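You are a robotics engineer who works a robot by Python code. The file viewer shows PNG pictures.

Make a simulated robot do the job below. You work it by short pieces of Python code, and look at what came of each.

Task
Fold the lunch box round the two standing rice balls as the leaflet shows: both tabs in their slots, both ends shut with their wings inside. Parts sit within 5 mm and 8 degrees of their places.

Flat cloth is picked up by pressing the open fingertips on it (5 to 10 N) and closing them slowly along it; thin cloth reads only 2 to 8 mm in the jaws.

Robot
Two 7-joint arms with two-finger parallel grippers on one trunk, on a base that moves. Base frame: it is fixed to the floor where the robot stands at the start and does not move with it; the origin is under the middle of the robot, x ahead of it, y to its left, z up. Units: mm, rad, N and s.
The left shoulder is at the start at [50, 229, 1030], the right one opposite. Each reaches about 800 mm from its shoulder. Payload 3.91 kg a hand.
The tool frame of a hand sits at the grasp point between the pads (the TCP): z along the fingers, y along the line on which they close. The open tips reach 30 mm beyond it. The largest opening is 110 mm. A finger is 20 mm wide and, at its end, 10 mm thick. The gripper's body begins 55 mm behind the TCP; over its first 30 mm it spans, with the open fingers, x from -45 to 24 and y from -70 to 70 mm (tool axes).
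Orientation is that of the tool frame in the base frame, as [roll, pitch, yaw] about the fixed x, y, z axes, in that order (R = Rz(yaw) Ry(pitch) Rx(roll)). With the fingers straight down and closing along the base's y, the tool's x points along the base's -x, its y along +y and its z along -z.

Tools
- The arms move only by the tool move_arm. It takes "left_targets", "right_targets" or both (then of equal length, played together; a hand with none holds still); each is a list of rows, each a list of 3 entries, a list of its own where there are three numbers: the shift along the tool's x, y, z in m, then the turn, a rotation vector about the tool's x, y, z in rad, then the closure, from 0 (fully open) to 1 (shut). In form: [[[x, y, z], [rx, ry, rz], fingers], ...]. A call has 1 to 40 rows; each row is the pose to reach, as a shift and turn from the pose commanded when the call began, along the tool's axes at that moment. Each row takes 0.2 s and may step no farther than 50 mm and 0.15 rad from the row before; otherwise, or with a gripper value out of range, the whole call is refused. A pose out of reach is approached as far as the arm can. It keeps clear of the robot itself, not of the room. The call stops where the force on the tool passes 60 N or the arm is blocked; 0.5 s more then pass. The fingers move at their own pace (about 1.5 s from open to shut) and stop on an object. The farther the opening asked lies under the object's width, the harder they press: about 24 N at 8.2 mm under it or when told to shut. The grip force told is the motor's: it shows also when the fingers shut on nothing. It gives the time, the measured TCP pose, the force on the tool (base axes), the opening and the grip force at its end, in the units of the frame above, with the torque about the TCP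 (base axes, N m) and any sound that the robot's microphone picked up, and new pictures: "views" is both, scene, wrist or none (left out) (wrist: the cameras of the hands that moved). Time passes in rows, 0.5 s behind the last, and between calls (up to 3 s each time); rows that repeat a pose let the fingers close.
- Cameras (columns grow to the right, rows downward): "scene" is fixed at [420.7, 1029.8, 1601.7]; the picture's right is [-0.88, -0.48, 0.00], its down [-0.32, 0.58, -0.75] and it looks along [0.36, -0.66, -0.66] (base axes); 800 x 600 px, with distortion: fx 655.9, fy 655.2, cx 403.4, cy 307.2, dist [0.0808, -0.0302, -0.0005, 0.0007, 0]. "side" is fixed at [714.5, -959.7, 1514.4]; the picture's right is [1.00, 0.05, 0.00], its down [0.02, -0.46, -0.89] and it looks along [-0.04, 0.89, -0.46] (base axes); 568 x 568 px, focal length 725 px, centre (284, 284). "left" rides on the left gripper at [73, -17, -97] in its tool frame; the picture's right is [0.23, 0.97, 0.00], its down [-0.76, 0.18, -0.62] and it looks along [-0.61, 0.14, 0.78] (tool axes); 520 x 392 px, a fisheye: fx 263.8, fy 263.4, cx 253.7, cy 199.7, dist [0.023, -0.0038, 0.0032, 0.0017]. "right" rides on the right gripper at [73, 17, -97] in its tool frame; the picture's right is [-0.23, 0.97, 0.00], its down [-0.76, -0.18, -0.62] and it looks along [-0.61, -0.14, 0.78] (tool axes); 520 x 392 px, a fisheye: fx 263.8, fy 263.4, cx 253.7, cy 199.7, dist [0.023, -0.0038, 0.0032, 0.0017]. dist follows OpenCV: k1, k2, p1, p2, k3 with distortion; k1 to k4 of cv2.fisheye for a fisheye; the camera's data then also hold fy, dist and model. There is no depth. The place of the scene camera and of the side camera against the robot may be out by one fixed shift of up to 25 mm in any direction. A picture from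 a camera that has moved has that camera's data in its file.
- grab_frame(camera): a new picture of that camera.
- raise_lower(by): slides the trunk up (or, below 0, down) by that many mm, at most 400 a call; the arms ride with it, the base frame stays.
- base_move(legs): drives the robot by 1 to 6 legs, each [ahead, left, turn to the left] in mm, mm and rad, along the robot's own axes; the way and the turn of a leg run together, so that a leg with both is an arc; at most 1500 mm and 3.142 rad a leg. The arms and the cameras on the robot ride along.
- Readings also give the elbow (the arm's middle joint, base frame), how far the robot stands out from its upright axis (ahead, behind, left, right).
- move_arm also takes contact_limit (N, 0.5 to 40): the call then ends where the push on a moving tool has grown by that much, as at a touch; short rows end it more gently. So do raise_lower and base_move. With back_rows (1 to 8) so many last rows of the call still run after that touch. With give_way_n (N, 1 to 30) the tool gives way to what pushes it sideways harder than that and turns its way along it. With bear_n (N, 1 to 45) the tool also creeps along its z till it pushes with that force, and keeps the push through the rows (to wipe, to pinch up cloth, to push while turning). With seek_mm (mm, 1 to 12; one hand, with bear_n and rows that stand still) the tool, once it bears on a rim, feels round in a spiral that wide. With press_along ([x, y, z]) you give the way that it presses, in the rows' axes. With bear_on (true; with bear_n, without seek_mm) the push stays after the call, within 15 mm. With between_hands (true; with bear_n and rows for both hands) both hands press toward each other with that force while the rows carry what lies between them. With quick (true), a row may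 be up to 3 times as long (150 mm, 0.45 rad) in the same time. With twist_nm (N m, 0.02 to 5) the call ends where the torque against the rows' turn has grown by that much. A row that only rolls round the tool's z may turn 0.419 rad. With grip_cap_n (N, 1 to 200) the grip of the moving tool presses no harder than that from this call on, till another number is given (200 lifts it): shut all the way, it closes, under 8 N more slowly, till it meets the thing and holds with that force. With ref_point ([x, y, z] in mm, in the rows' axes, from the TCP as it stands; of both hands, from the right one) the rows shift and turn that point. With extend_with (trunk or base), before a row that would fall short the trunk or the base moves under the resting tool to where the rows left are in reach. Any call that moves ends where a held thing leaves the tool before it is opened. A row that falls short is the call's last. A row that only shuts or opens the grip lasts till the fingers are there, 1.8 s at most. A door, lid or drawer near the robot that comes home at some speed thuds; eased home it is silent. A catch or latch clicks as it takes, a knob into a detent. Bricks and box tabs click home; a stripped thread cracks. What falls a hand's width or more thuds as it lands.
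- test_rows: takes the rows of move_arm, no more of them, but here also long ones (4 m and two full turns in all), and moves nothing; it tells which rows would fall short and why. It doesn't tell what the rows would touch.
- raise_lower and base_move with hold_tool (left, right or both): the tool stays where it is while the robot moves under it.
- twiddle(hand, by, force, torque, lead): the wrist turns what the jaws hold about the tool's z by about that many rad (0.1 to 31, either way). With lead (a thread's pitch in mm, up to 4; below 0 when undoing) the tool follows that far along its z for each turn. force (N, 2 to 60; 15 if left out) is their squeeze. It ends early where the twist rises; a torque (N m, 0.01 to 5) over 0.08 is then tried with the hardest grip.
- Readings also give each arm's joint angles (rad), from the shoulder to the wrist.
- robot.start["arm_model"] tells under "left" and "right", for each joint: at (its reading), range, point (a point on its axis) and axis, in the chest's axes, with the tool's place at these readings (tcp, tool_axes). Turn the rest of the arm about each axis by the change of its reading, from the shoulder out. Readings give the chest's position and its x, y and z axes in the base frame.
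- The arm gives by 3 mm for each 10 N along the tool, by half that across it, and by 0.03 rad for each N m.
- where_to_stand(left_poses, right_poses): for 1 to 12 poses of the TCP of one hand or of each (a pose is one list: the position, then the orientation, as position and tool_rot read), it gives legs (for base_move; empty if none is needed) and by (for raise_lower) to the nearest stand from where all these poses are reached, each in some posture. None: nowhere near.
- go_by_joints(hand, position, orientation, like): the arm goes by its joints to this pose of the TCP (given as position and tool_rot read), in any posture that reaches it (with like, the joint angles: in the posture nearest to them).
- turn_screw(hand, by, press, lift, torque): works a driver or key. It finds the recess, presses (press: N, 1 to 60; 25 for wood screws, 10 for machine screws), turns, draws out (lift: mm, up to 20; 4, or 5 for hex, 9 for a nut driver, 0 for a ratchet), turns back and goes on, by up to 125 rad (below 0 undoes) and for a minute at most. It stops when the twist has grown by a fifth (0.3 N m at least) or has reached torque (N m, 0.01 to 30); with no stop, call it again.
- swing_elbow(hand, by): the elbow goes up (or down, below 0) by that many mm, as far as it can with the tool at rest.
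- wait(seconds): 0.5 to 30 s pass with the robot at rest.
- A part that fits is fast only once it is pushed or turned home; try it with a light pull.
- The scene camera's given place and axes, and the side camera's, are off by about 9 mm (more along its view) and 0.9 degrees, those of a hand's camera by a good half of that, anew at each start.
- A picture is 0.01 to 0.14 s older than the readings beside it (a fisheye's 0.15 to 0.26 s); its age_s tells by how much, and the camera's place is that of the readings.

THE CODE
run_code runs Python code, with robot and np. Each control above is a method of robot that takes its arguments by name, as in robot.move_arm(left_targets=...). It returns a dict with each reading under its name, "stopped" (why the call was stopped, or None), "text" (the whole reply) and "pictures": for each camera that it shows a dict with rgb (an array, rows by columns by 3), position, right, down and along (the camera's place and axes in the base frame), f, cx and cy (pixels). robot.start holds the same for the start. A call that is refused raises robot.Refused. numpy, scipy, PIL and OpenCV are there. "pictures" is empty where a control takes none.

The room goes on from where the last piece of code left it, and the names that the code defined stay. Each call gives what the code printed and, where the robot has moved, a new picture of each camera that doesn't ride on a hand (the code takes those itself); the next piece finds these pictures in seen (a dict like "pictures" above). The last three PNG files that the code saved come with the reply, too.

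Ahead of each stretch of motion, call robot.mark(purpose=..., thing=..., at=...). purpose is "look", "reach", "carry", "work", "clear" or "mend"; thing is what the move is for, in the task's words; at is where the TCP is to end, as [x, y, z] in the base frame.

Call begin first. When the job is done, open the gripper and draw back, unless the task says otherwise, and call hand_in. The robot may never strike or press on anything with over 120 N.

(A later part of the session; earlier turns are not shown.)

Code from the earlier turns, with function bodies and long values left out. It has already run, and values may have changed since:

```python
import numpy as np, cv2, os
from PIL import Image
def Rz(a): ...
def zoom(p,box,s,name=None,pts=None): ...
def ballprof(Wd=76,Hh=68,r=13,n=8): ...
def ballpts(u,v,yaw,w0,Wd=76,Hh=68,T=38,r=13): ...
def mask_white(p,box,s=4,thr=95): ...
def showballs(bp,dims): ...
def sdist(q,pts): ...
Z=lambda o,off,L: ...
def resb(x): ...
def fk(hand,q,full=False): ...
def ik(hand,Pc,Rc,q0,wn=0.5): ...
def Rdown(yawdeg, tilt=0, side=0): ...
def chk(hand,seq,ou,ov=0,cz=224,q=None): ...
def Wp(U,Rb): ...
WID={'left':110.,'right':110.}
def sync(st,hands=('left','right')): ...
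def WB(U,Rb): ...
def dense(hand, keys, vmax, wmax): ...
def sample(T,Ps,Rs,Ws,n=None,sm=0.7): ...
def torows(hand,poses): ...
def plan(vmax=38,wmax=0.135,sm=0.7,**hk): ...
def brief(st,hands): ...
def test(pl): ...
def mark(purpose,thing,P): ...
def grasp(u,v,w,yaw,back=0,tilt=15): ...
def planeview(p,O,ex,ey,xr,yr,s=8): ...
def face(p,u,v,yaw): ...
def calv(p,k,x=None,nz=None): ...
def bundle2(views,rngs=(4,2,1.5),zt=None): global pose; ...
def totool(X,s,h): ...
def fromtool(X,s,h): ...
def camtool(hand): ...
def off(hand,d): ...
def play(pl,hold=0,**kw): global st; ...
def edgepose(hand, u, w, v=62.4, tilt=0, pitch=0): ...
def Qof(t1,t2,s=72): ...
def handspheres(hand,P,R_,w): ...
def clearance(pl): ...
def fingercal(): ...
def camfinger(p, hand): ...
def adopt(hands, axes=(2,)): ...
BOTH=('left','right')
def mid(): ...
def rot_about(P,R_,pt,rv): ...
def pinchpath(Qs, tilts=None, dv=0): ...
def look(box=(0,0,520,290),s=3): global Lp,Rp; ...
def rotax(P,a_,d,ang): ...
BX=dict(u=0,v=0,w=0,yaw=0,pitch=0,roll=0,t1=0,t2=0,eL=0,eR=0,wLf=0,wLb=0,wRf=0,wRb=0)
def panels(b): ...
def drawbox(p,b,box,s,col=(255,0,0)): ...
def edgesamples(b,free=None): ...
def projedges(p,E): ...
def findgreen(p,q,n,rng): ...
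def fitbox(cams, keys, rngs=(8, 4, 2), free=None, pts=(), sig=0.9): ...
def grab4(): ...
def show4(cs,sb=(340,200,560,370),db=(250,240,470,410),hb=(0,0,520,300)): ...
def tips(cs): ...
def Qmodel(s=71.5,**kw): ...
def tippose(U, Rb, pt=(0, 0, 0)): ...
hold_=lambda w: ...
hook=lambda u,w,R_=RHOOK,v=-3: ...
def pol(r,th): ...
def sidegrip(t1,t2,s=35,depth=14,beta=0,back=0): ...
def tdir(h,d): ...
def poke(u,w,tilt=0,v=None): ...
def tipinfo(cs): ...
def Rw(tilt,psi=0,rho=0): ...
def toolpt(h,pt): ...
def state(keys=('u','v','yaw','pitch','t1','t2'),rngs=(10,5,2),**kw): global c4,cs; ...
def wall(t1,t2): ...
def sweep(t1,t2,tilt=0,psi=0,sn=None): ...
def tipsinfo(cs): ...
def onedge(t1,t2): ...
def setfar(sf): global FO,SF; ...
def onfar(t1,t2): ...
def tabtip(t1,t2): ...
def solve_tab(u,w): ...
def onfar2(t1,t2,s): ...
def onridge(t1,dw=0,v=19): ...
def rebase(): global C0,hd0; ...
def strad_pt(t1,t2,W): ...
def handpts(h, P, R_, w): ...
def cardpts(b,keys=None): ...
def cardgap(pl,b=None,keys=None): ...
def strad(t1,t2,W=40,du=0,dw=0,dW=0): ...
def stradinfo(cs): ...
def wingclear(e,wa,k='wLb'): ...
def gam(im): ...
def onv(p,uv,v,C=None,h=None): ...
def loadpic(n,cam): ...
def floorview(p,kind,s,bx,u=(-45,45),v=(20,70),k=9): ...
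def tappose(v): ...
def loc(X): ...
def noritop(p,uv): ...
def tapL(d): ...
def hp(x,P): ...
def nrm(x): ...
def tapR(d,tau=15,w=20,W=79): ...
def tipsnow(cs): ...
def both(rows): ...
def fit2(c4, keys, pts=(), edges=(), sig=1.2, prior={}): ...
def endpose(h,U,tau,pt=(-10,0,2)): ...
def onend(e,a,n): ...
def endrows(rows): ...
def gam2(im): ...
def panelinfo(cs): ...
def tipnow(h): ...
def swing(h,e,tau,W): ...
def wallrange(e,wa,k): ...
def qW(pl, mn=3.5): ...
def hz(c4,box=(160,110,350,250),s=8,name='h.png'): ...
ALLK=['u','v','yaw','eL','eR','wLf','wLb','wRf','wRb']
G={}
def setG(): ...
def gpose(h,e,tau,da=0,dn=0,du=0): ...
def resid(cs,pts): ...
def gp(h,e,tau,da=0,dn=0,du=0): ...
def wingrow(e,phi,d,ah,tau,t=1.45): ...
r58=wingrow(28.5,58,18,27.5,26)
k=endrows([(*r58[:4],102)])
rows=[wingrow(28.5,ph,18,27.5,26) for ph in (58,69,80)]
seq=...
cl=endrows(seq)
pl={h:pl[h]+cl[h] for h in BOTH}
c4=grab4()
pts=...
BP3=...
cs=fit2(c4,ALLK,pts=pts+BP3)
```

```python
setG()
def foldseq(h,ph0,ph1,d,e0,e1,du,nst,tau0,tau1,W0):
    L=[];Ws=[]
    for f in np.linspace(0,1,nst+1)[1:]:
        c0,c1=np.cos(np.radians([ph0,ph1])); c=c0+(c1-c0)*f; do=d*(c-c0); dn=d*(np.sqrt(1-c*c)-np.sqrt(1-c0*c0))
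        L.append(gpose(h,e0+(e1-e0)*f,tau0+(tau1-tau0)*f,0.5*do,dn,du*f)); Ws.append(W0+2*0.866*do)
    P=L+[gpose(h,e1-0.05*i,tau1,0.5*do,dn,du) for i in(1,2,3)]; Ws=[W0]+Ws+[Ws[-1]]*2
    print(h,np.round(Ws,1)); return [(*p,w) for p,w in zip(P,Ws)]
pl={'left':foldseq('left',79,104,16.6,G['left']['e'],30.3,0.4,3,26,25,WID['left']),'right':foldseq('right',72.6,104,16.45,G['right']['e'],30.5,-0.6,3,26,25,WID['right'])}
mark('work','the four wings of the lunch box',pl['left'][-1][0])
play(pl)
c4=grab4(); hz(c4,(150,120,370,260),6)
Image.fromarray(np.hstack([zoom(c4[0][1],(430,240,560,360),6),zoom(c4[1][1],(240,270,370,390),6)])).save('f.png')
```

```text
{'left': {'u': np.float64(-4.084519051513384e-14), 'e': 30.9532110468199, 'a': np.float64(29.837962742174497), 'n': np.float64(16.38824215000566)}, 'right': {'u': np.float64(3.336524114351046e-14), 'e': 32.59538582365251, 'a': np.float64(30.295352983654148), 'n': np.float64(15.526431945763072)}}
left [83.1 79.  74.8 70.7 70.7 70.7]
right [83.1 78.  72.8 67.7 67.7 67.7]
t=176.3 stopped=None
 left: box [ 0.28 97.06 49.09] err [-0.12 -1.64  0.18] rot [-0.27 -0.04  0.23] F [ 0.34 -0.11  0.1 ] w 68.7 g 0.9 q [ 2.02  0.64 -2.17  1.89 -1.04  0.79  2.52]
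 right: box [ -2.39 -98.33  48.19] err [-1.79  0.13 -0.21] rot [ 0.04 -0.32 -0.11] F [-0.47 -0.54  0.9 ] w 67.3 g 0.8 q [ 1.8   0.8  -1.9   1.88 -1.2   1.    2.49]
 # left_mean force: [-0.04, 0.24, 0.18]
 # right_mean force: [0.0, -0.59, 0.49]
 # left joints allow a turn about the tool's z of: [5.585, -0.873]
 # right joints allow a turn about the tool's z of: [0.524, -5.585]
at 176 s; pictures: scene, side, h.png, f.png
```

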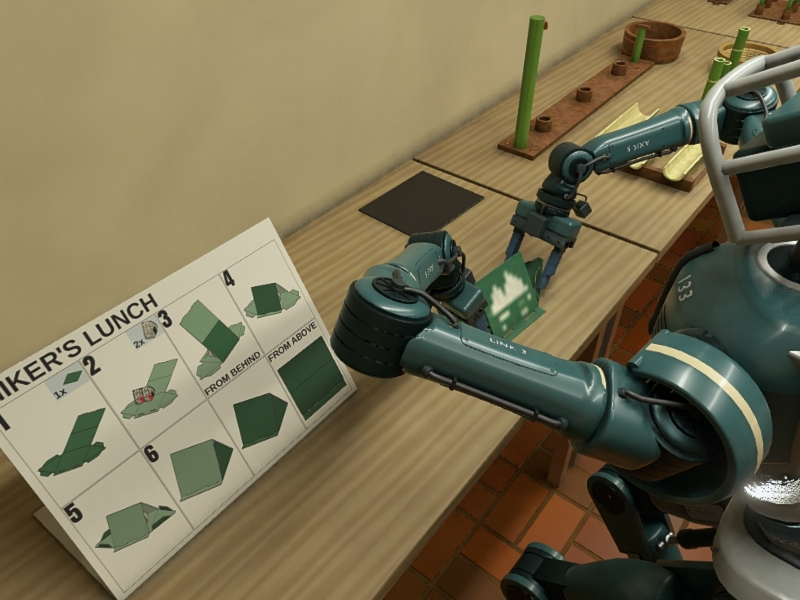

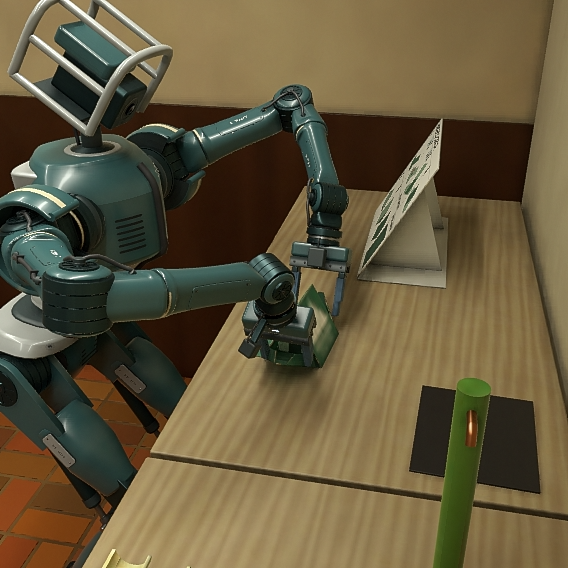

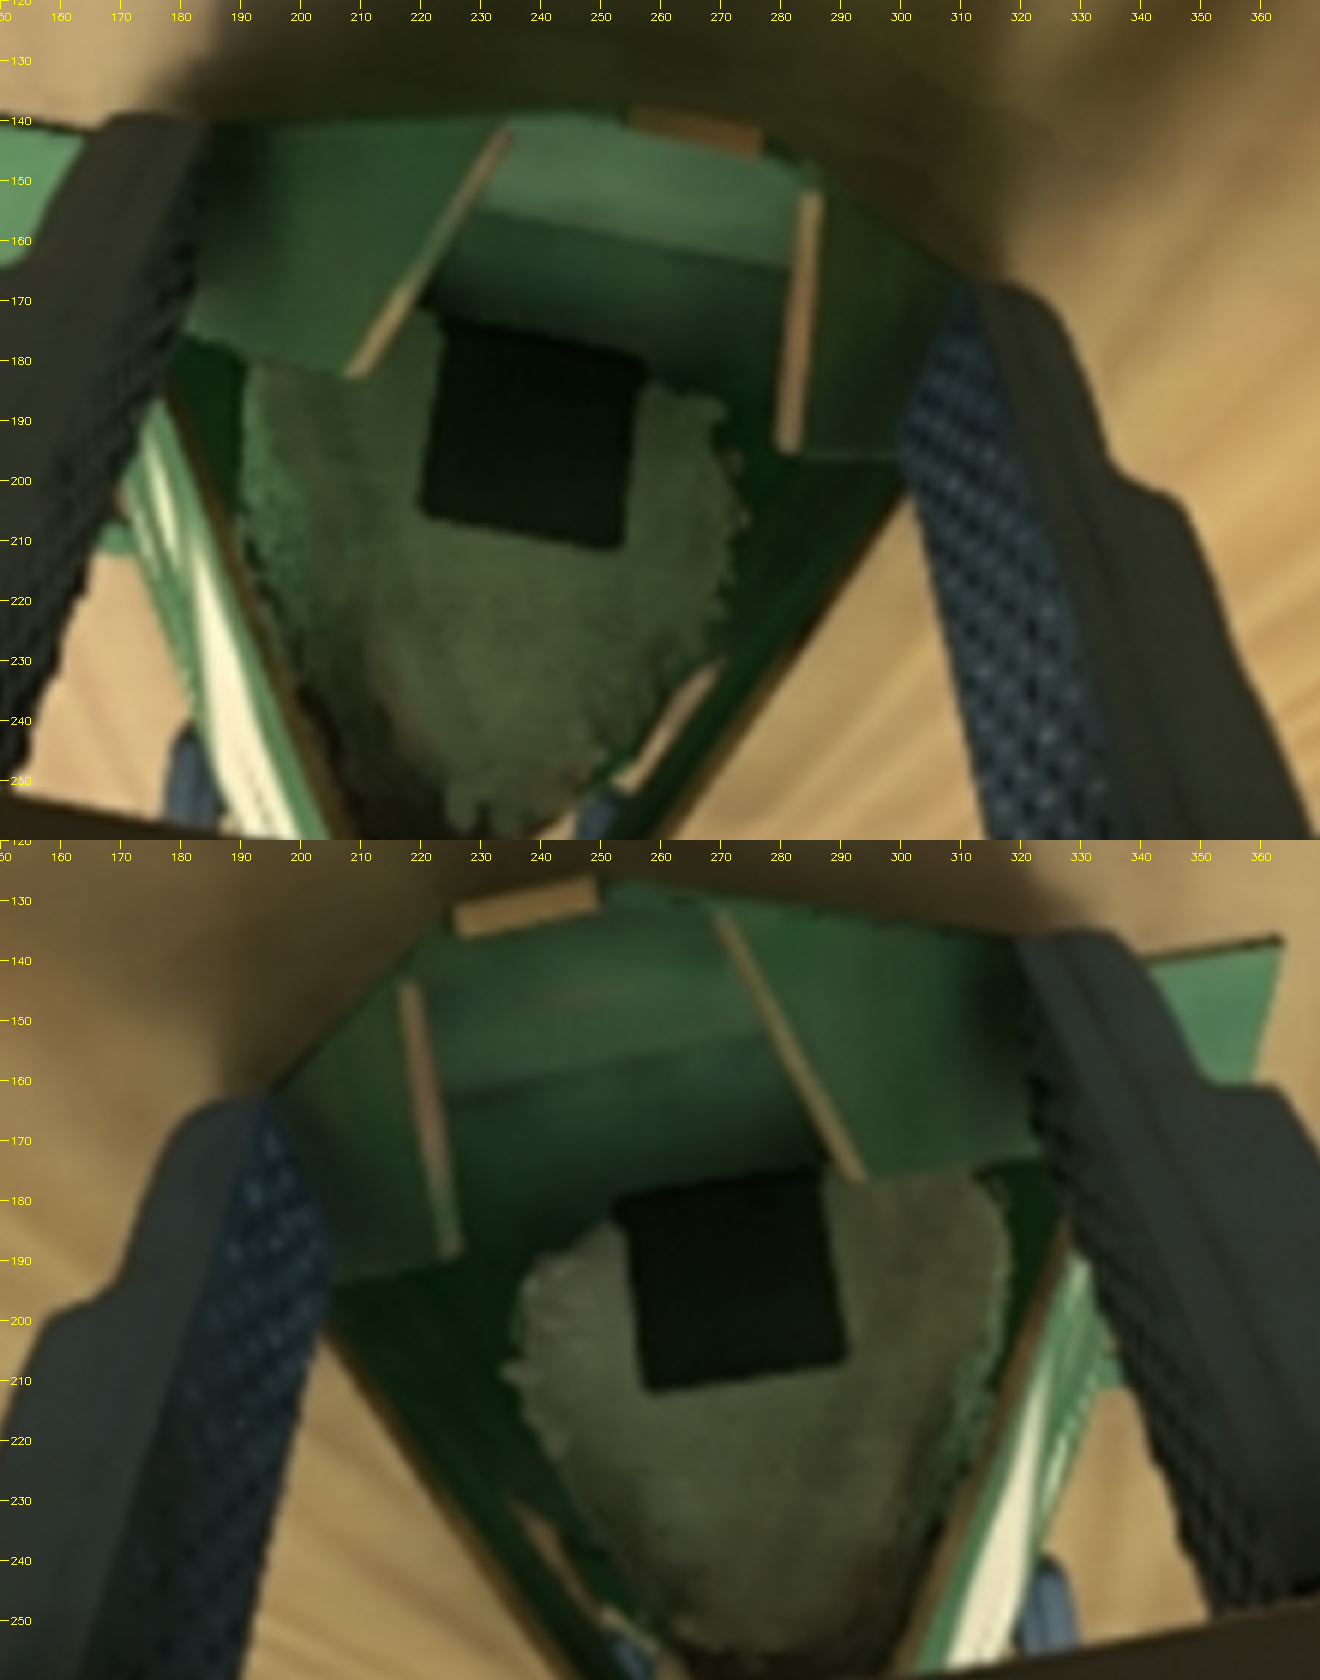

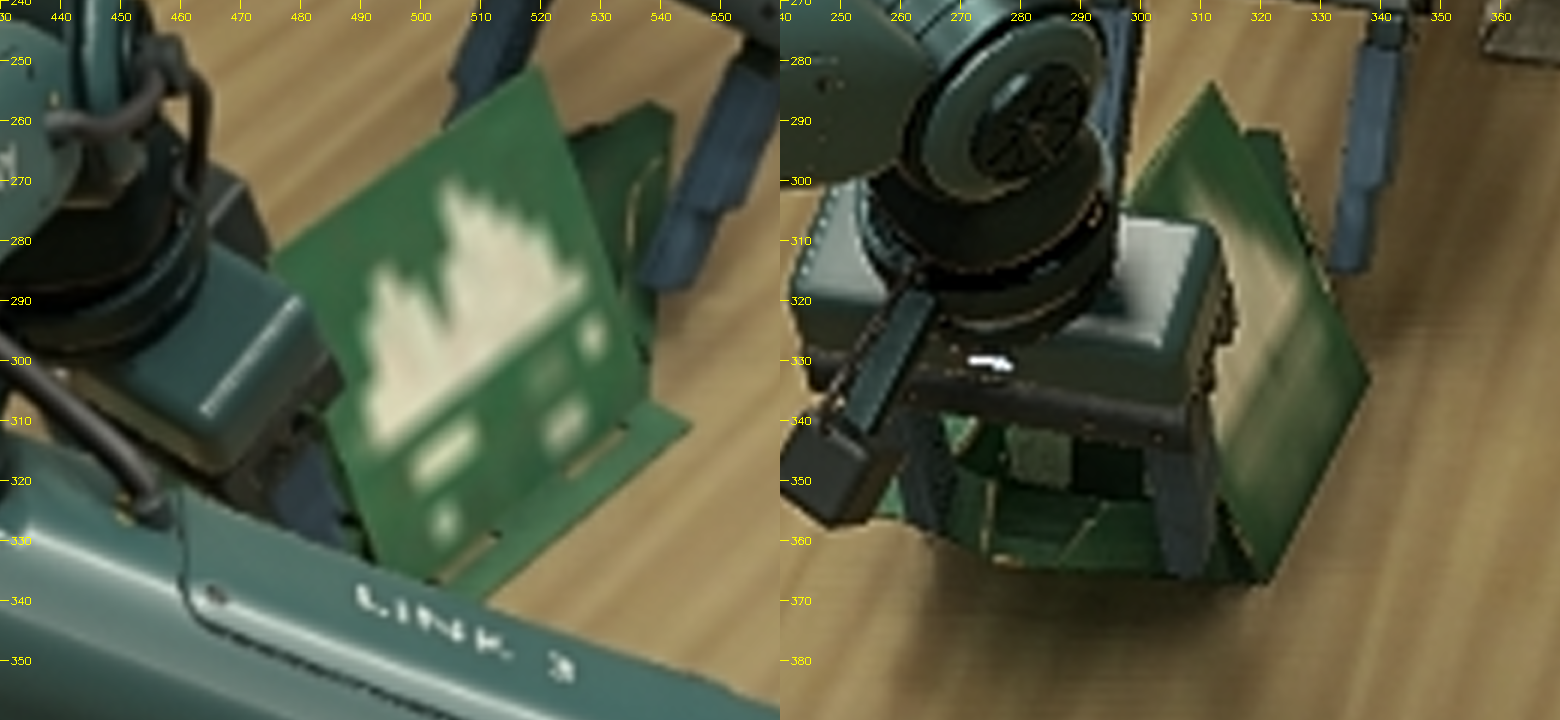

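```python
st=robot.wait(seconds=0.5); brief(st,BOTH)
c4b=grab4()
pts=[(2,'endL',3,(253,139)),(2,'endL',4,(278.8,144)),(2,'wLf',3,(234.7,141.7)),(2,'wLf',2,(208.7,182.5)),(2,'wLb',3,(285.3,152)),(2,'wLb',2,(281,195.3)),
(3,'endR',4,(224,133.8)),(3,'endR',3,(251.3,128)),(3,'wRb',3,(217.8,143.8)),(3,'wRb',2,(225.2,189.3)),(3,'wRf',3,(269.3,131.7)),(3,'wRf',2,(293,176.5)),(3,'base',3,(363.7,136.7))]
def track(c4,c4b,pts):
    out=[]
    for ci,k,j,uv in pts:
        g=[cv2.cvtColor(c[ci][1]['rgb'],cv2.COLOR_RGB2GRAY).astype(float) for c in(c4,c4b)]; g[1]*=g[0][100:260,150:370].mean()/g[1][100:260,150:370].mean()
        Q,ok,er=cv2.calcOpticalFlowPyrLK(g[0].clip(0,255).astype(np.uint8),g[1].clip(0,255).astype(np.uint8),np.array([[uv]],np.float32),None,winSize=(13,13),maxLevel=2); out.append((ci,k,j,tuple(Q[0,0])))
    print([np.round(np.array(a[3])-b[3],1).tolist() for a,b in zip(out,pts)]); return out
pts=track(c4,c4b,pts); c4=c4b
pts+=[(1,'endL',3,(317.3,291.5)),(1,'endL',4,(323,292.2)),(0,'endR',4,(538.2,256.6)),(0,'endR',3,(542.3,259.3)),(1,'endR',3,(275.5,363.2)),(1,'endR',4,(282.3,364.2)),(1,'wRf',2,(275.3,350)),(1,'wRb',2,(294,353.5))]
BX.update(eL=30,eR=30,wLf=103,wLb=103,wRf=103,wRb=103)
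cs=fit2(c4,ALLK,pts=pts+BP3); panelinfo(cs); resid(cs,pts+BP3)
hz(c4,(150,120,370,260),6)
```

```text
t=176.9 stopped=None
 left: box [ 0.15 97.13 48.89] err [-0.25 -1.57 -0.02] rot [-0.27 -0.04  0.23] F [-0.41 -0.01  0.5 ] w 68.7 g 0.8 q [ 2.02  0.64 -2.17  1.89 -1.04  0.79  2.52]
 right: box [ -2.42 -98.24  48.29] err [-1.82  0.23 -0.11] rot [ 0.04 -0.32 -0.11] F [-0.14 -0.25  1.4 ] w 67.6 g 0.4 q [ 1.8   0.8  -1.9   1.88 -1.2   1.    2.49]
 # left_mean force: [-0.28, 0.36, 1.05]
 # right_mean force: [-0.02, -0.3, 0.28]
[[-0.3, -2.2], [0.0, -2.0], [-0.2, -1.0], [0.5, -0.9], [-0.1, -1.9], [-0.0, -0.6], [0.1, 0.7], [-0.0, 0.7], [-0.1, 0.4], [-1.3, 0.8], [-0.1, -0.0], [0.4, -1.0], [-0.2, -0.3]]
rms 0.53 {'u': (-0.5, 0.4), 'v': (0.9, 0.5), 'yaw': (0.3, 0.2), 'eL': (29.6, 0.6), 'eR': (29.5, 0.3), 'wLf': (102.9, 1.3), 'wLb': (105.9, 1.1), 'wRf': (108.6, 1.0), 'wRb': (107.0, 1.1)} [-0.68 -0.37 -1.98  0.76  1.8  -1.73]
left cam [-0.71 78.6  28.05] a 27.6 n 15.7
left read [ 1.14 74.5  27.94] a 24.0 n 17.7
left cmd [ 1.29 76.09 27.94] a 25.3 n 16.9
right cam [  0.16 -77.05  28.09] a 26.2 n 16.6
right read [ -2.32 -77.22  27.45] a 26.0 n 16.0
right cmd [ -0.51 -77.59  27.44] a 26.3 n 15.8
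[(2, 'endL', 3, [-0.7, 0.3]), (2, 'endL', 4, [-0.0, 0.8]), (2, 'wLf', 3, [-0.2, -1.9]), (2, 'wLf', 2, [0.0, 0.4]), (2, 'wLb', 3, [1.3, -0.5]), (2, 'wLb', 2, [0.1, -0.3]), (3, 'endR', 4, [-0.2, 0.7]), (3, 'endR', 3, [0.3, 0.3]), (3, 'wRb', 3, [-1.2, -1.2]), (3, 'wRb', 2, [-0.1, -0.6]), (3, 'wRf', 3, [1.1, -0.4]), (3, 'wRf', 2, [0.1, 0.5]), (3, 'base', 3, [-0.1, 0.2]), (1, 'endL', 3, [0.8, 0.4]), (1, 'endL', 4, [0.1, 0.4]), (0, 'endR', 4, [-0.5, 0.1]), (0, 'endR', 3, [-0.0, -0.3]), (1, 'endR', 3, [-0.2, 0.0]), (1, 'endR', 4, [-1.1, 0.1]), (1, 'wRf', 2, [0.5, 0.6]), (1, 'wRb', 2, [0.9, 0.3]), (0, 'base', 3, [0.3, 0.0]), (0, 'back', 2, [-0.1, 0.8]), (1, 'back', 1, [-0.7, -0.1]), (1, 'base', 1, [-0.2, -0.2]), (1, 'base', 2, [0.1, -0.0])]
at 177 s; pictures: scene, side, h.png
```

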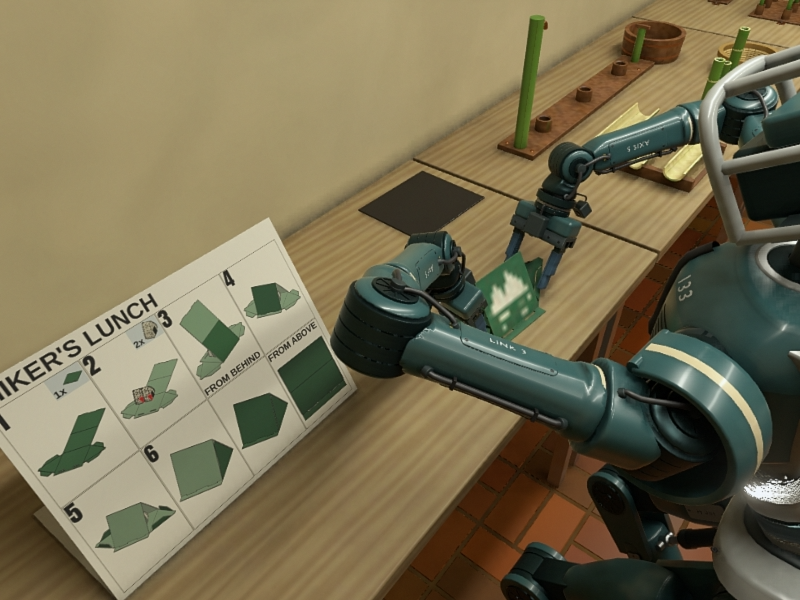

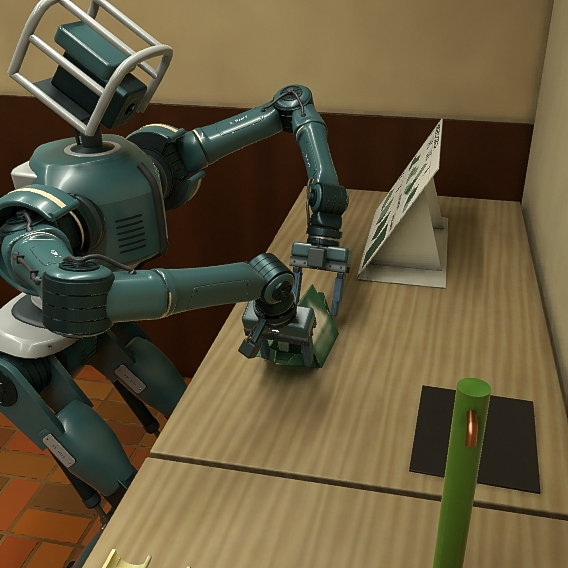

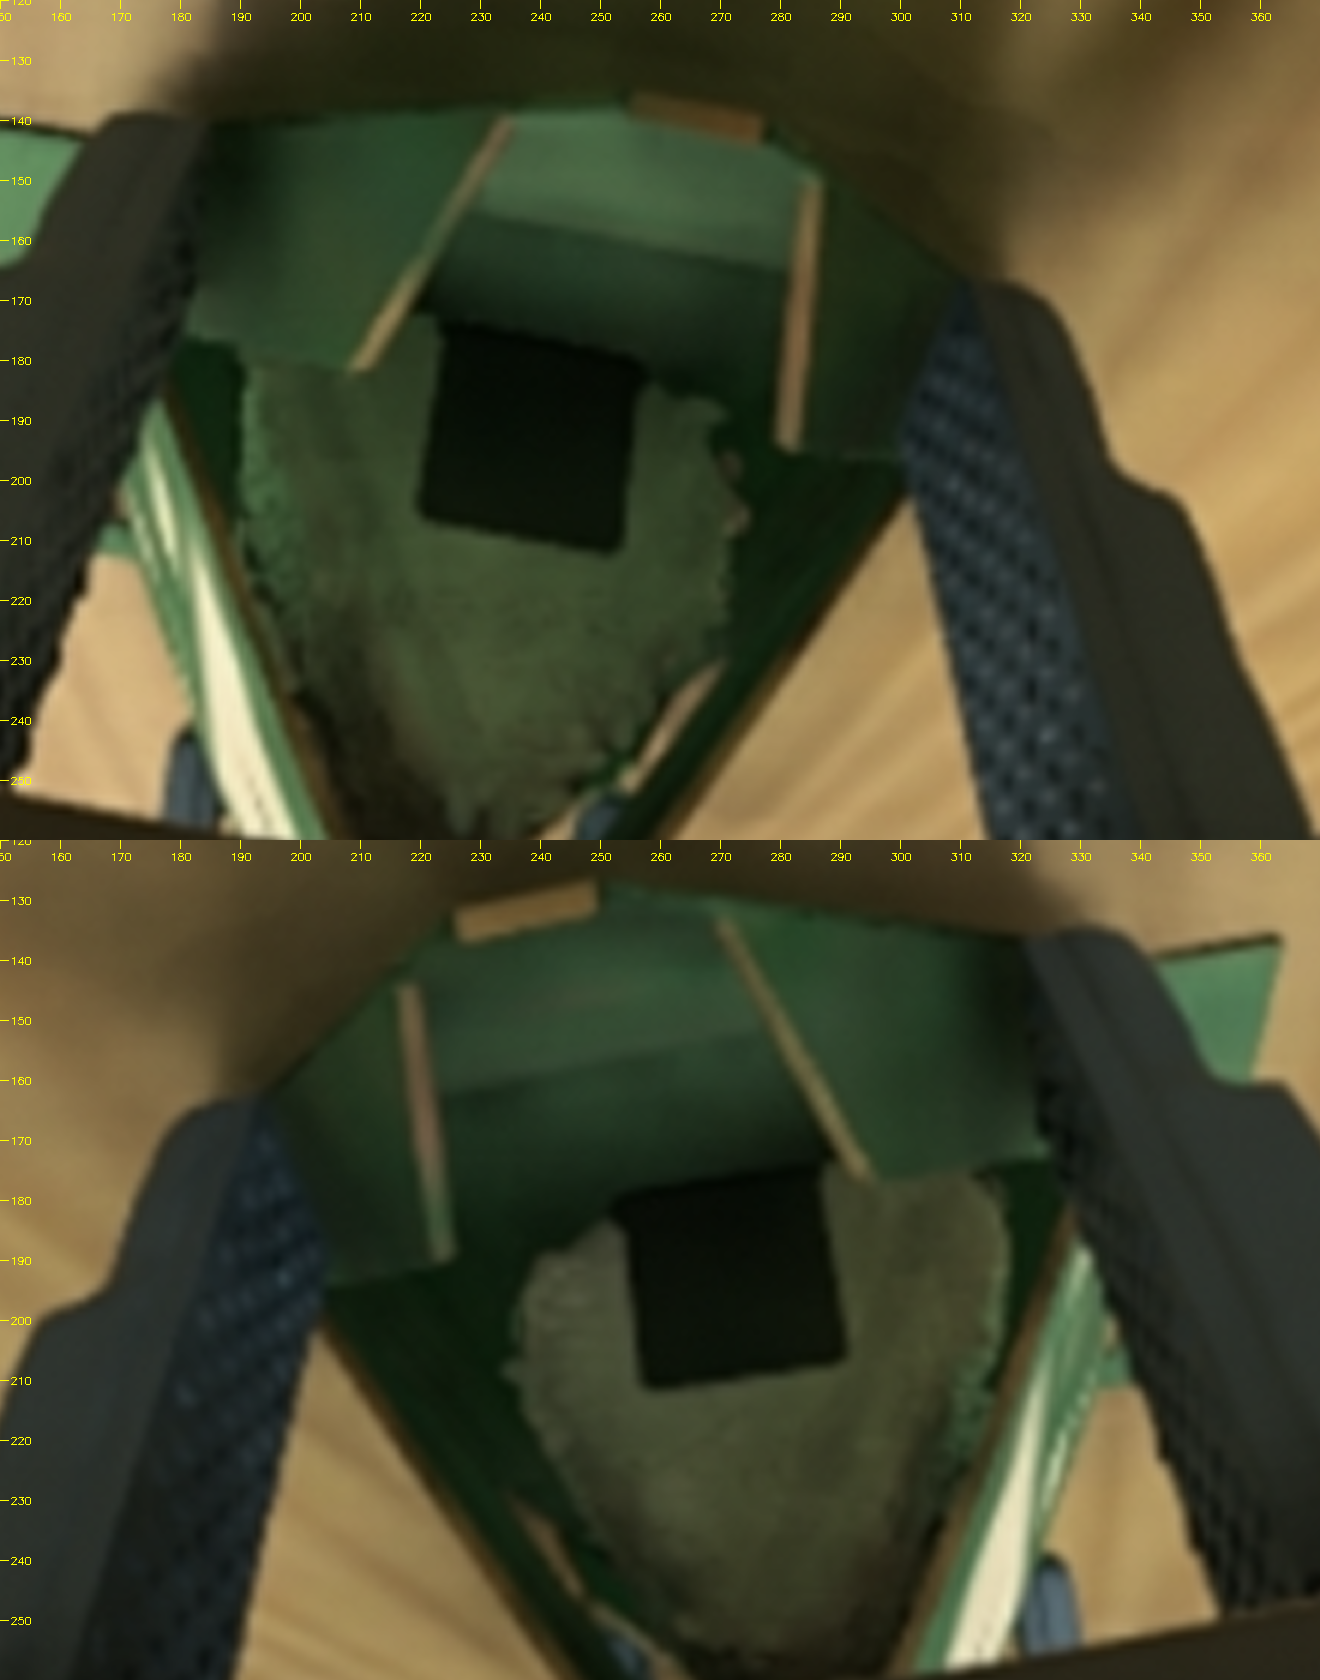

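```python
BX.update(v=0.7,u=-0.3,yaw=0.2); rebase(); setG()
TR={'left':dict(du=0.3,da=0.0),'right':dict(du=0.0,da=1.0)}
k={h:[(*gpose(h,G[h]['e']+(41-G[h]['e'])*f,25-10.5*f,TR[h]['da']*min(1,2*f),0,TR[h]['du']*min(1,2*f)),WID[h]) for f in np.linspace(0.25,1,4)] for h in BOTH}
pl=plan(2.5,wmax=0.04,**k); print(len(pl['left'])); test(pl); clearance(pl)
mark('work','both ends of the lunch box, wings inside',pl['left'][-1][0])
play(pl,hold=1)
c4=grab4(); hz(c4,(150,120,370,260),6)
Image.fromarray(np.hstack([zoom(c4[0][1],(430,240,560,360),6),zoom(c4[1][1],(240,270,370,390),6)])).save('f.png')
```

```text
C0 [694.18 173.19 802.41] hd -15.058677054775462
{'left': {'u': np.float64(0.9661884604229115), 'e': 29.622928284889973, 'a': np.float64(25.485124619796707), 'n': np.float64(16.78833463342062)}, 'right': {'u': np.float64(-0.5702626171888724), 'e': 29.467064386878466, 'a': np.float64(26.20766596220081), 'n': np.float64(15.843342875219228)}}
8
8 rows: every row is in reach
hand-hand 114.0 7 leaflet 112.0 0 table 84.0 q {'left': array([ 2.09,  0.49, -2.2 ,  1.84, -1.06,  0.9 ,  2.63]), 'right': array([ 1.88,  0.66, -1.94,  1.84, -1.25,  1.12,  2.62])}
t=178.8 stopped=None
 left: box [-0.35 87.21 54.29] err [-1.62 -0.6  -0.39] rot [-0.46  0.   -0.11] F [-0.52  0.38  0.3 ] w 71.0 g 0.8 q [ 2.09  0.49 -2.2   1.84 -1.06  0.9   2.64]
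 right: box [ -1.21 -88.96  56.49] err [-0.64  0.77  1.39] rot [ 0.24 -0.34  0.13] F [-1.05 -0.7   0.1 ] w 67.6 g 0.4 q [ 1.88  0.67 -1.94  1.85 -1.26  1.11  2.63]
 # left joints allow a turn about the tool's z of: [5.76, -0.698]
 # right joints allow a turn about the tool's z of: [0.349, -5.585]
at 179 s; pictures: scene, side, h.png, f.png
```

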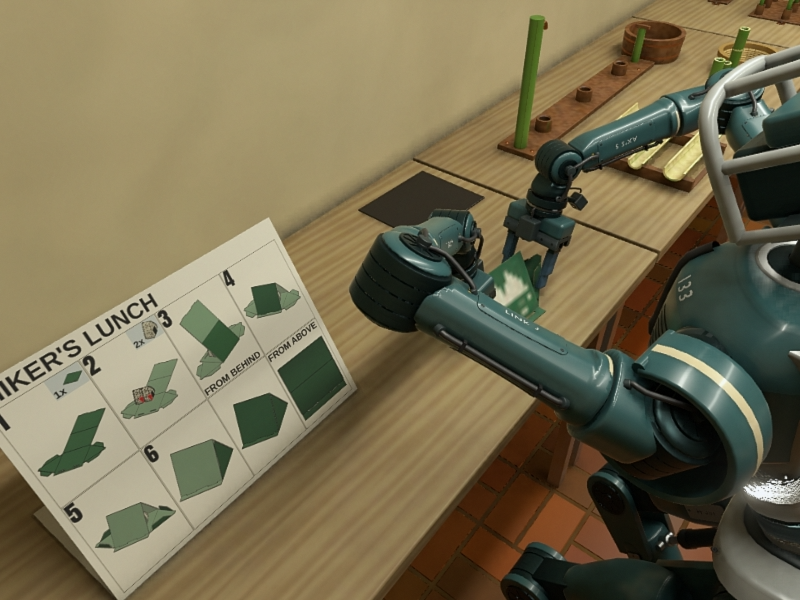

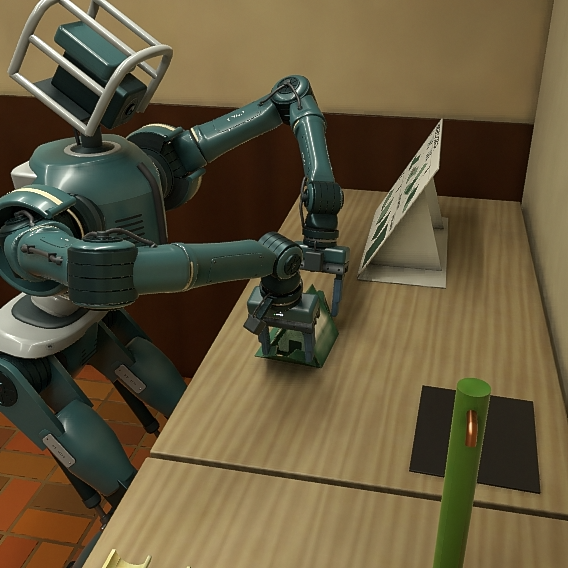

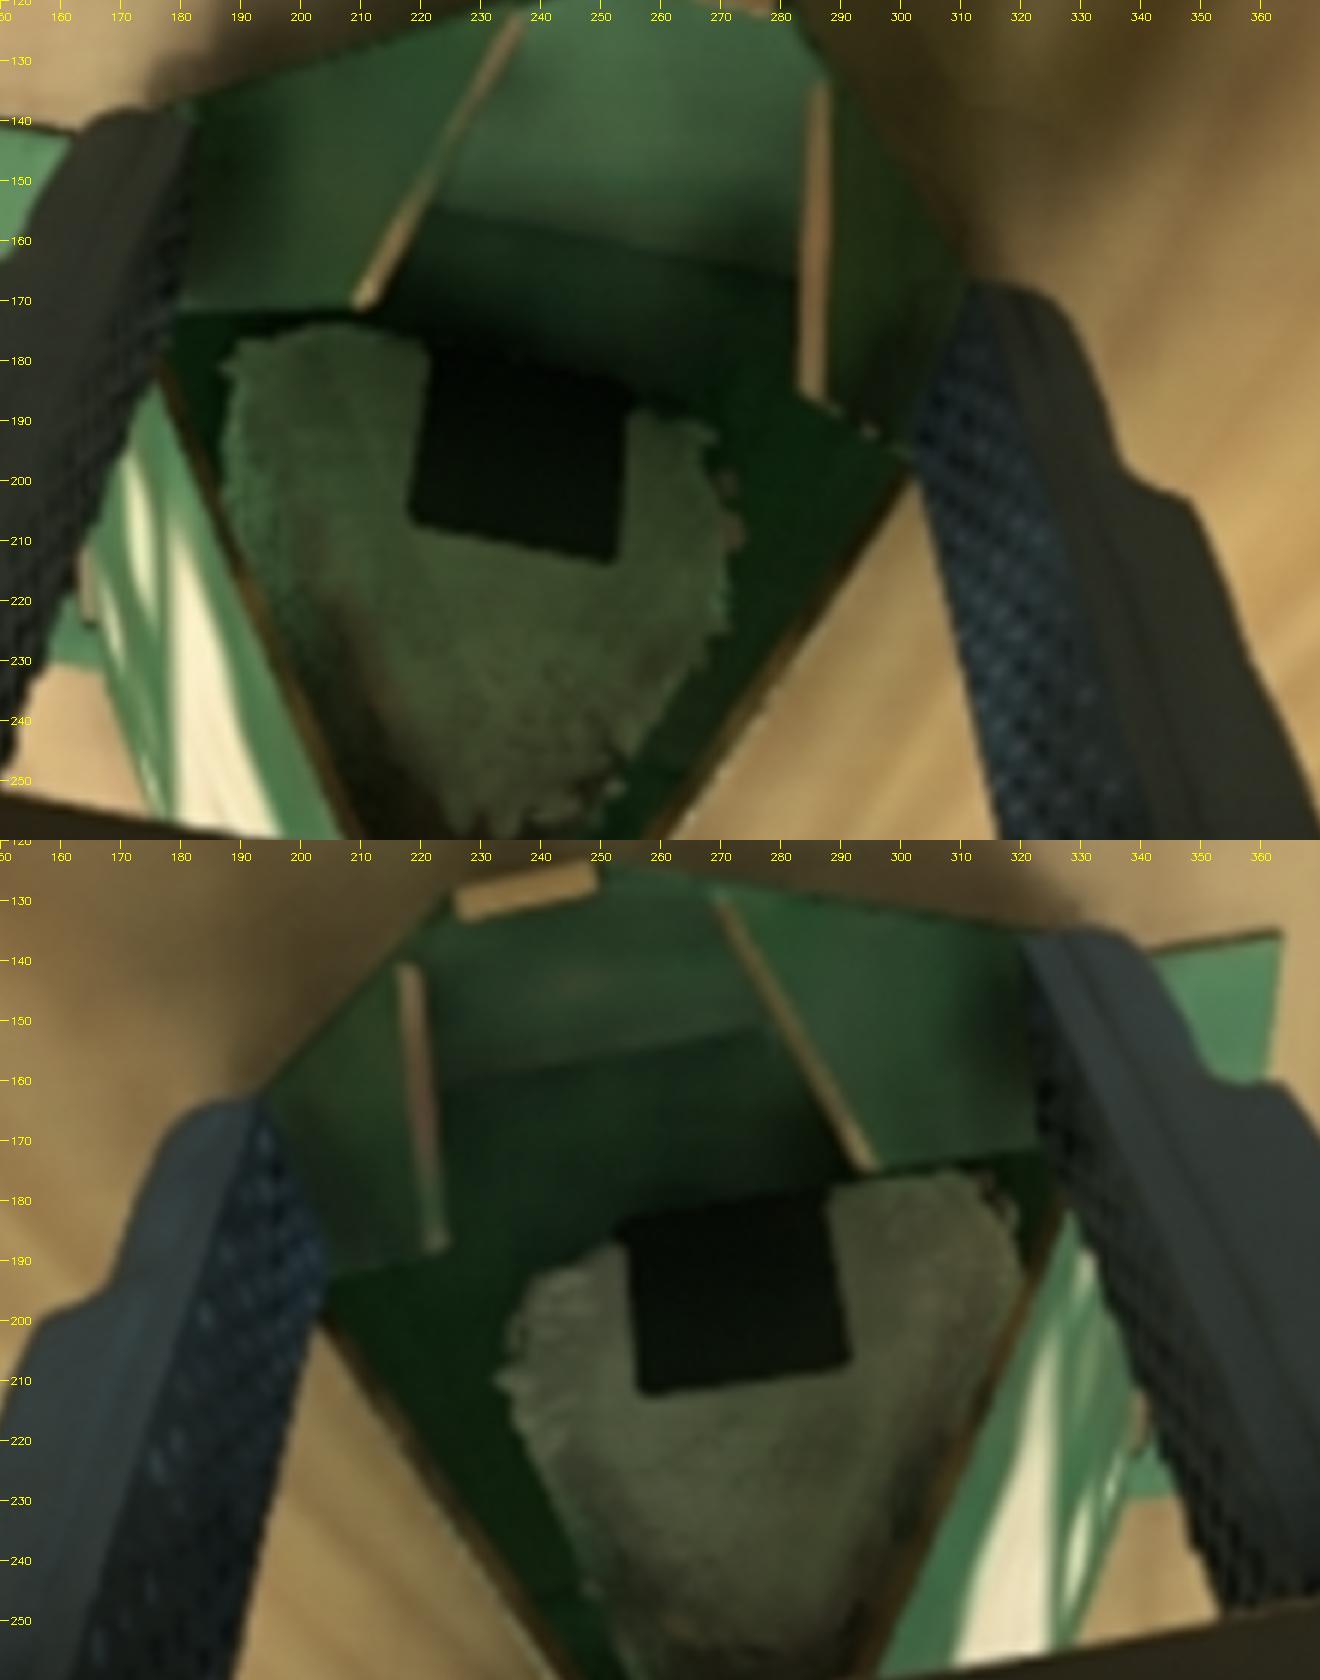

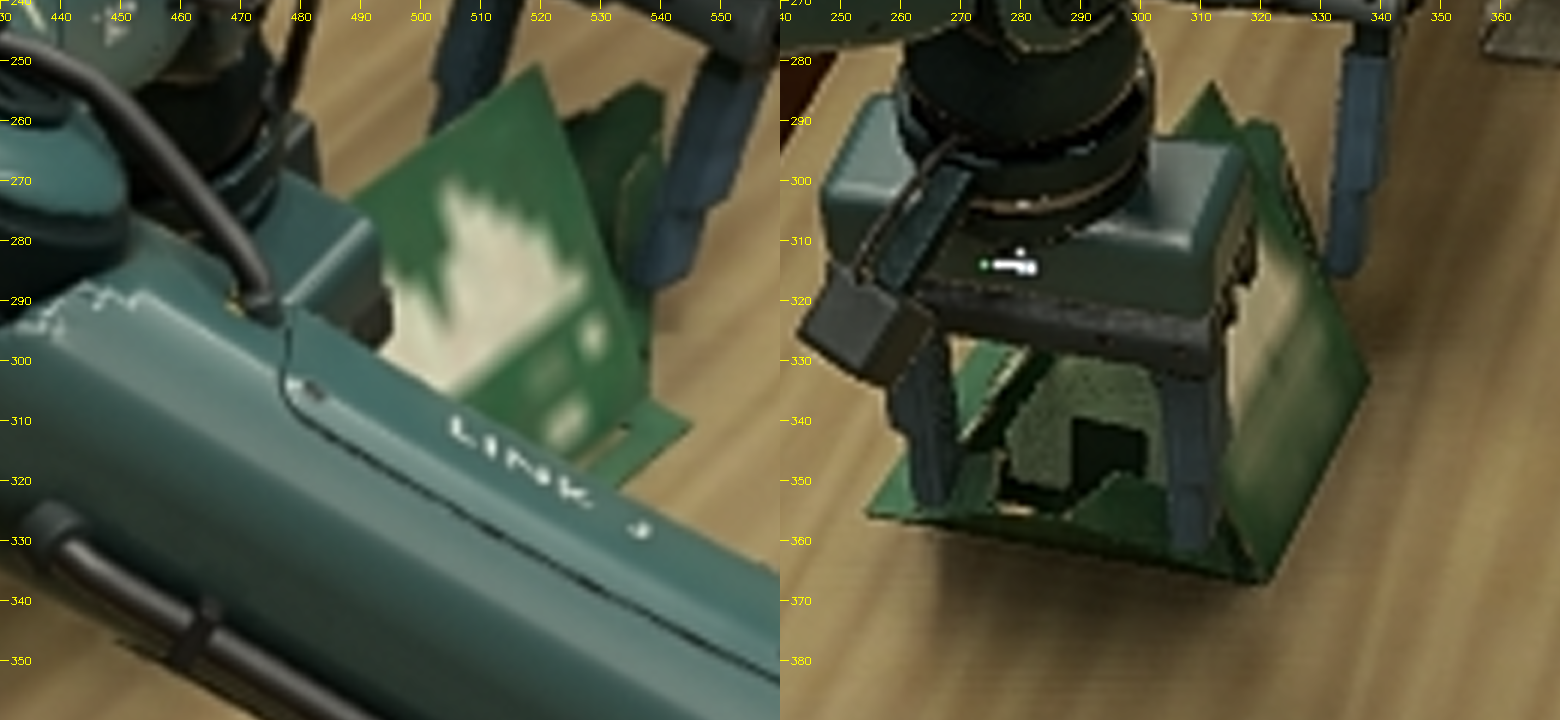

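```python
st=robot.wait(seconds=0.5); brief(st,BOTH)
c4=grab4()
Image.fromarray(np.vstack([zoom(c4[2][1],(140,100,340,240),7),zoom(c4[3][1],(170,110,370,240),7)])).save('h.png')
def gz(p,g=0.6): q=dict(p); q['rgb']=(255*(p['rgb']/255.)**g).astype(np.uint8); return q
Image.fromarray(np.vstack([zoom(gz(c4[2][1]),(140,100,340,240),7),zoom(gz(c4[3][1]),(170,110,370,240),7)])).save('h.png')
Image.fromarray(np.hstack([zoom(gz(c4[0][1]),(500,240,560,320),10),zoom(gz(c4[1][1]),(250,295,345,375),10)])).save('f.png')
```

```text
t=179.3 stopped=None
 left: box [-0.38 87.31 54.29] err [-1.65 -0.51 -0.39] rot [-0.46  0.   -0.11] F [-0.18  0.68  0.6 ] w 71.0 g 0.7 q [ 2.09  0.49 -2.2   1.84 -1.06  0.89  2.64]
 right: box [ -1.24 -88.87  56.49] err [-0.67  0.87  1.39] rot [ 0.24 -0.34  0.13] F [ 0.58 -0.98 -0.3 ] w 67.6 g 0.0 q [ 1.88  0.67 -1.94  1.85 -1.26  1.11  2.63]
 # left_mean force: [-0.2, -0.13, 0.77]
 # right_mean force: [-0.13, -0.33, -0.18]
at 179 s; pictures: scene, side, h.png, f.png
```

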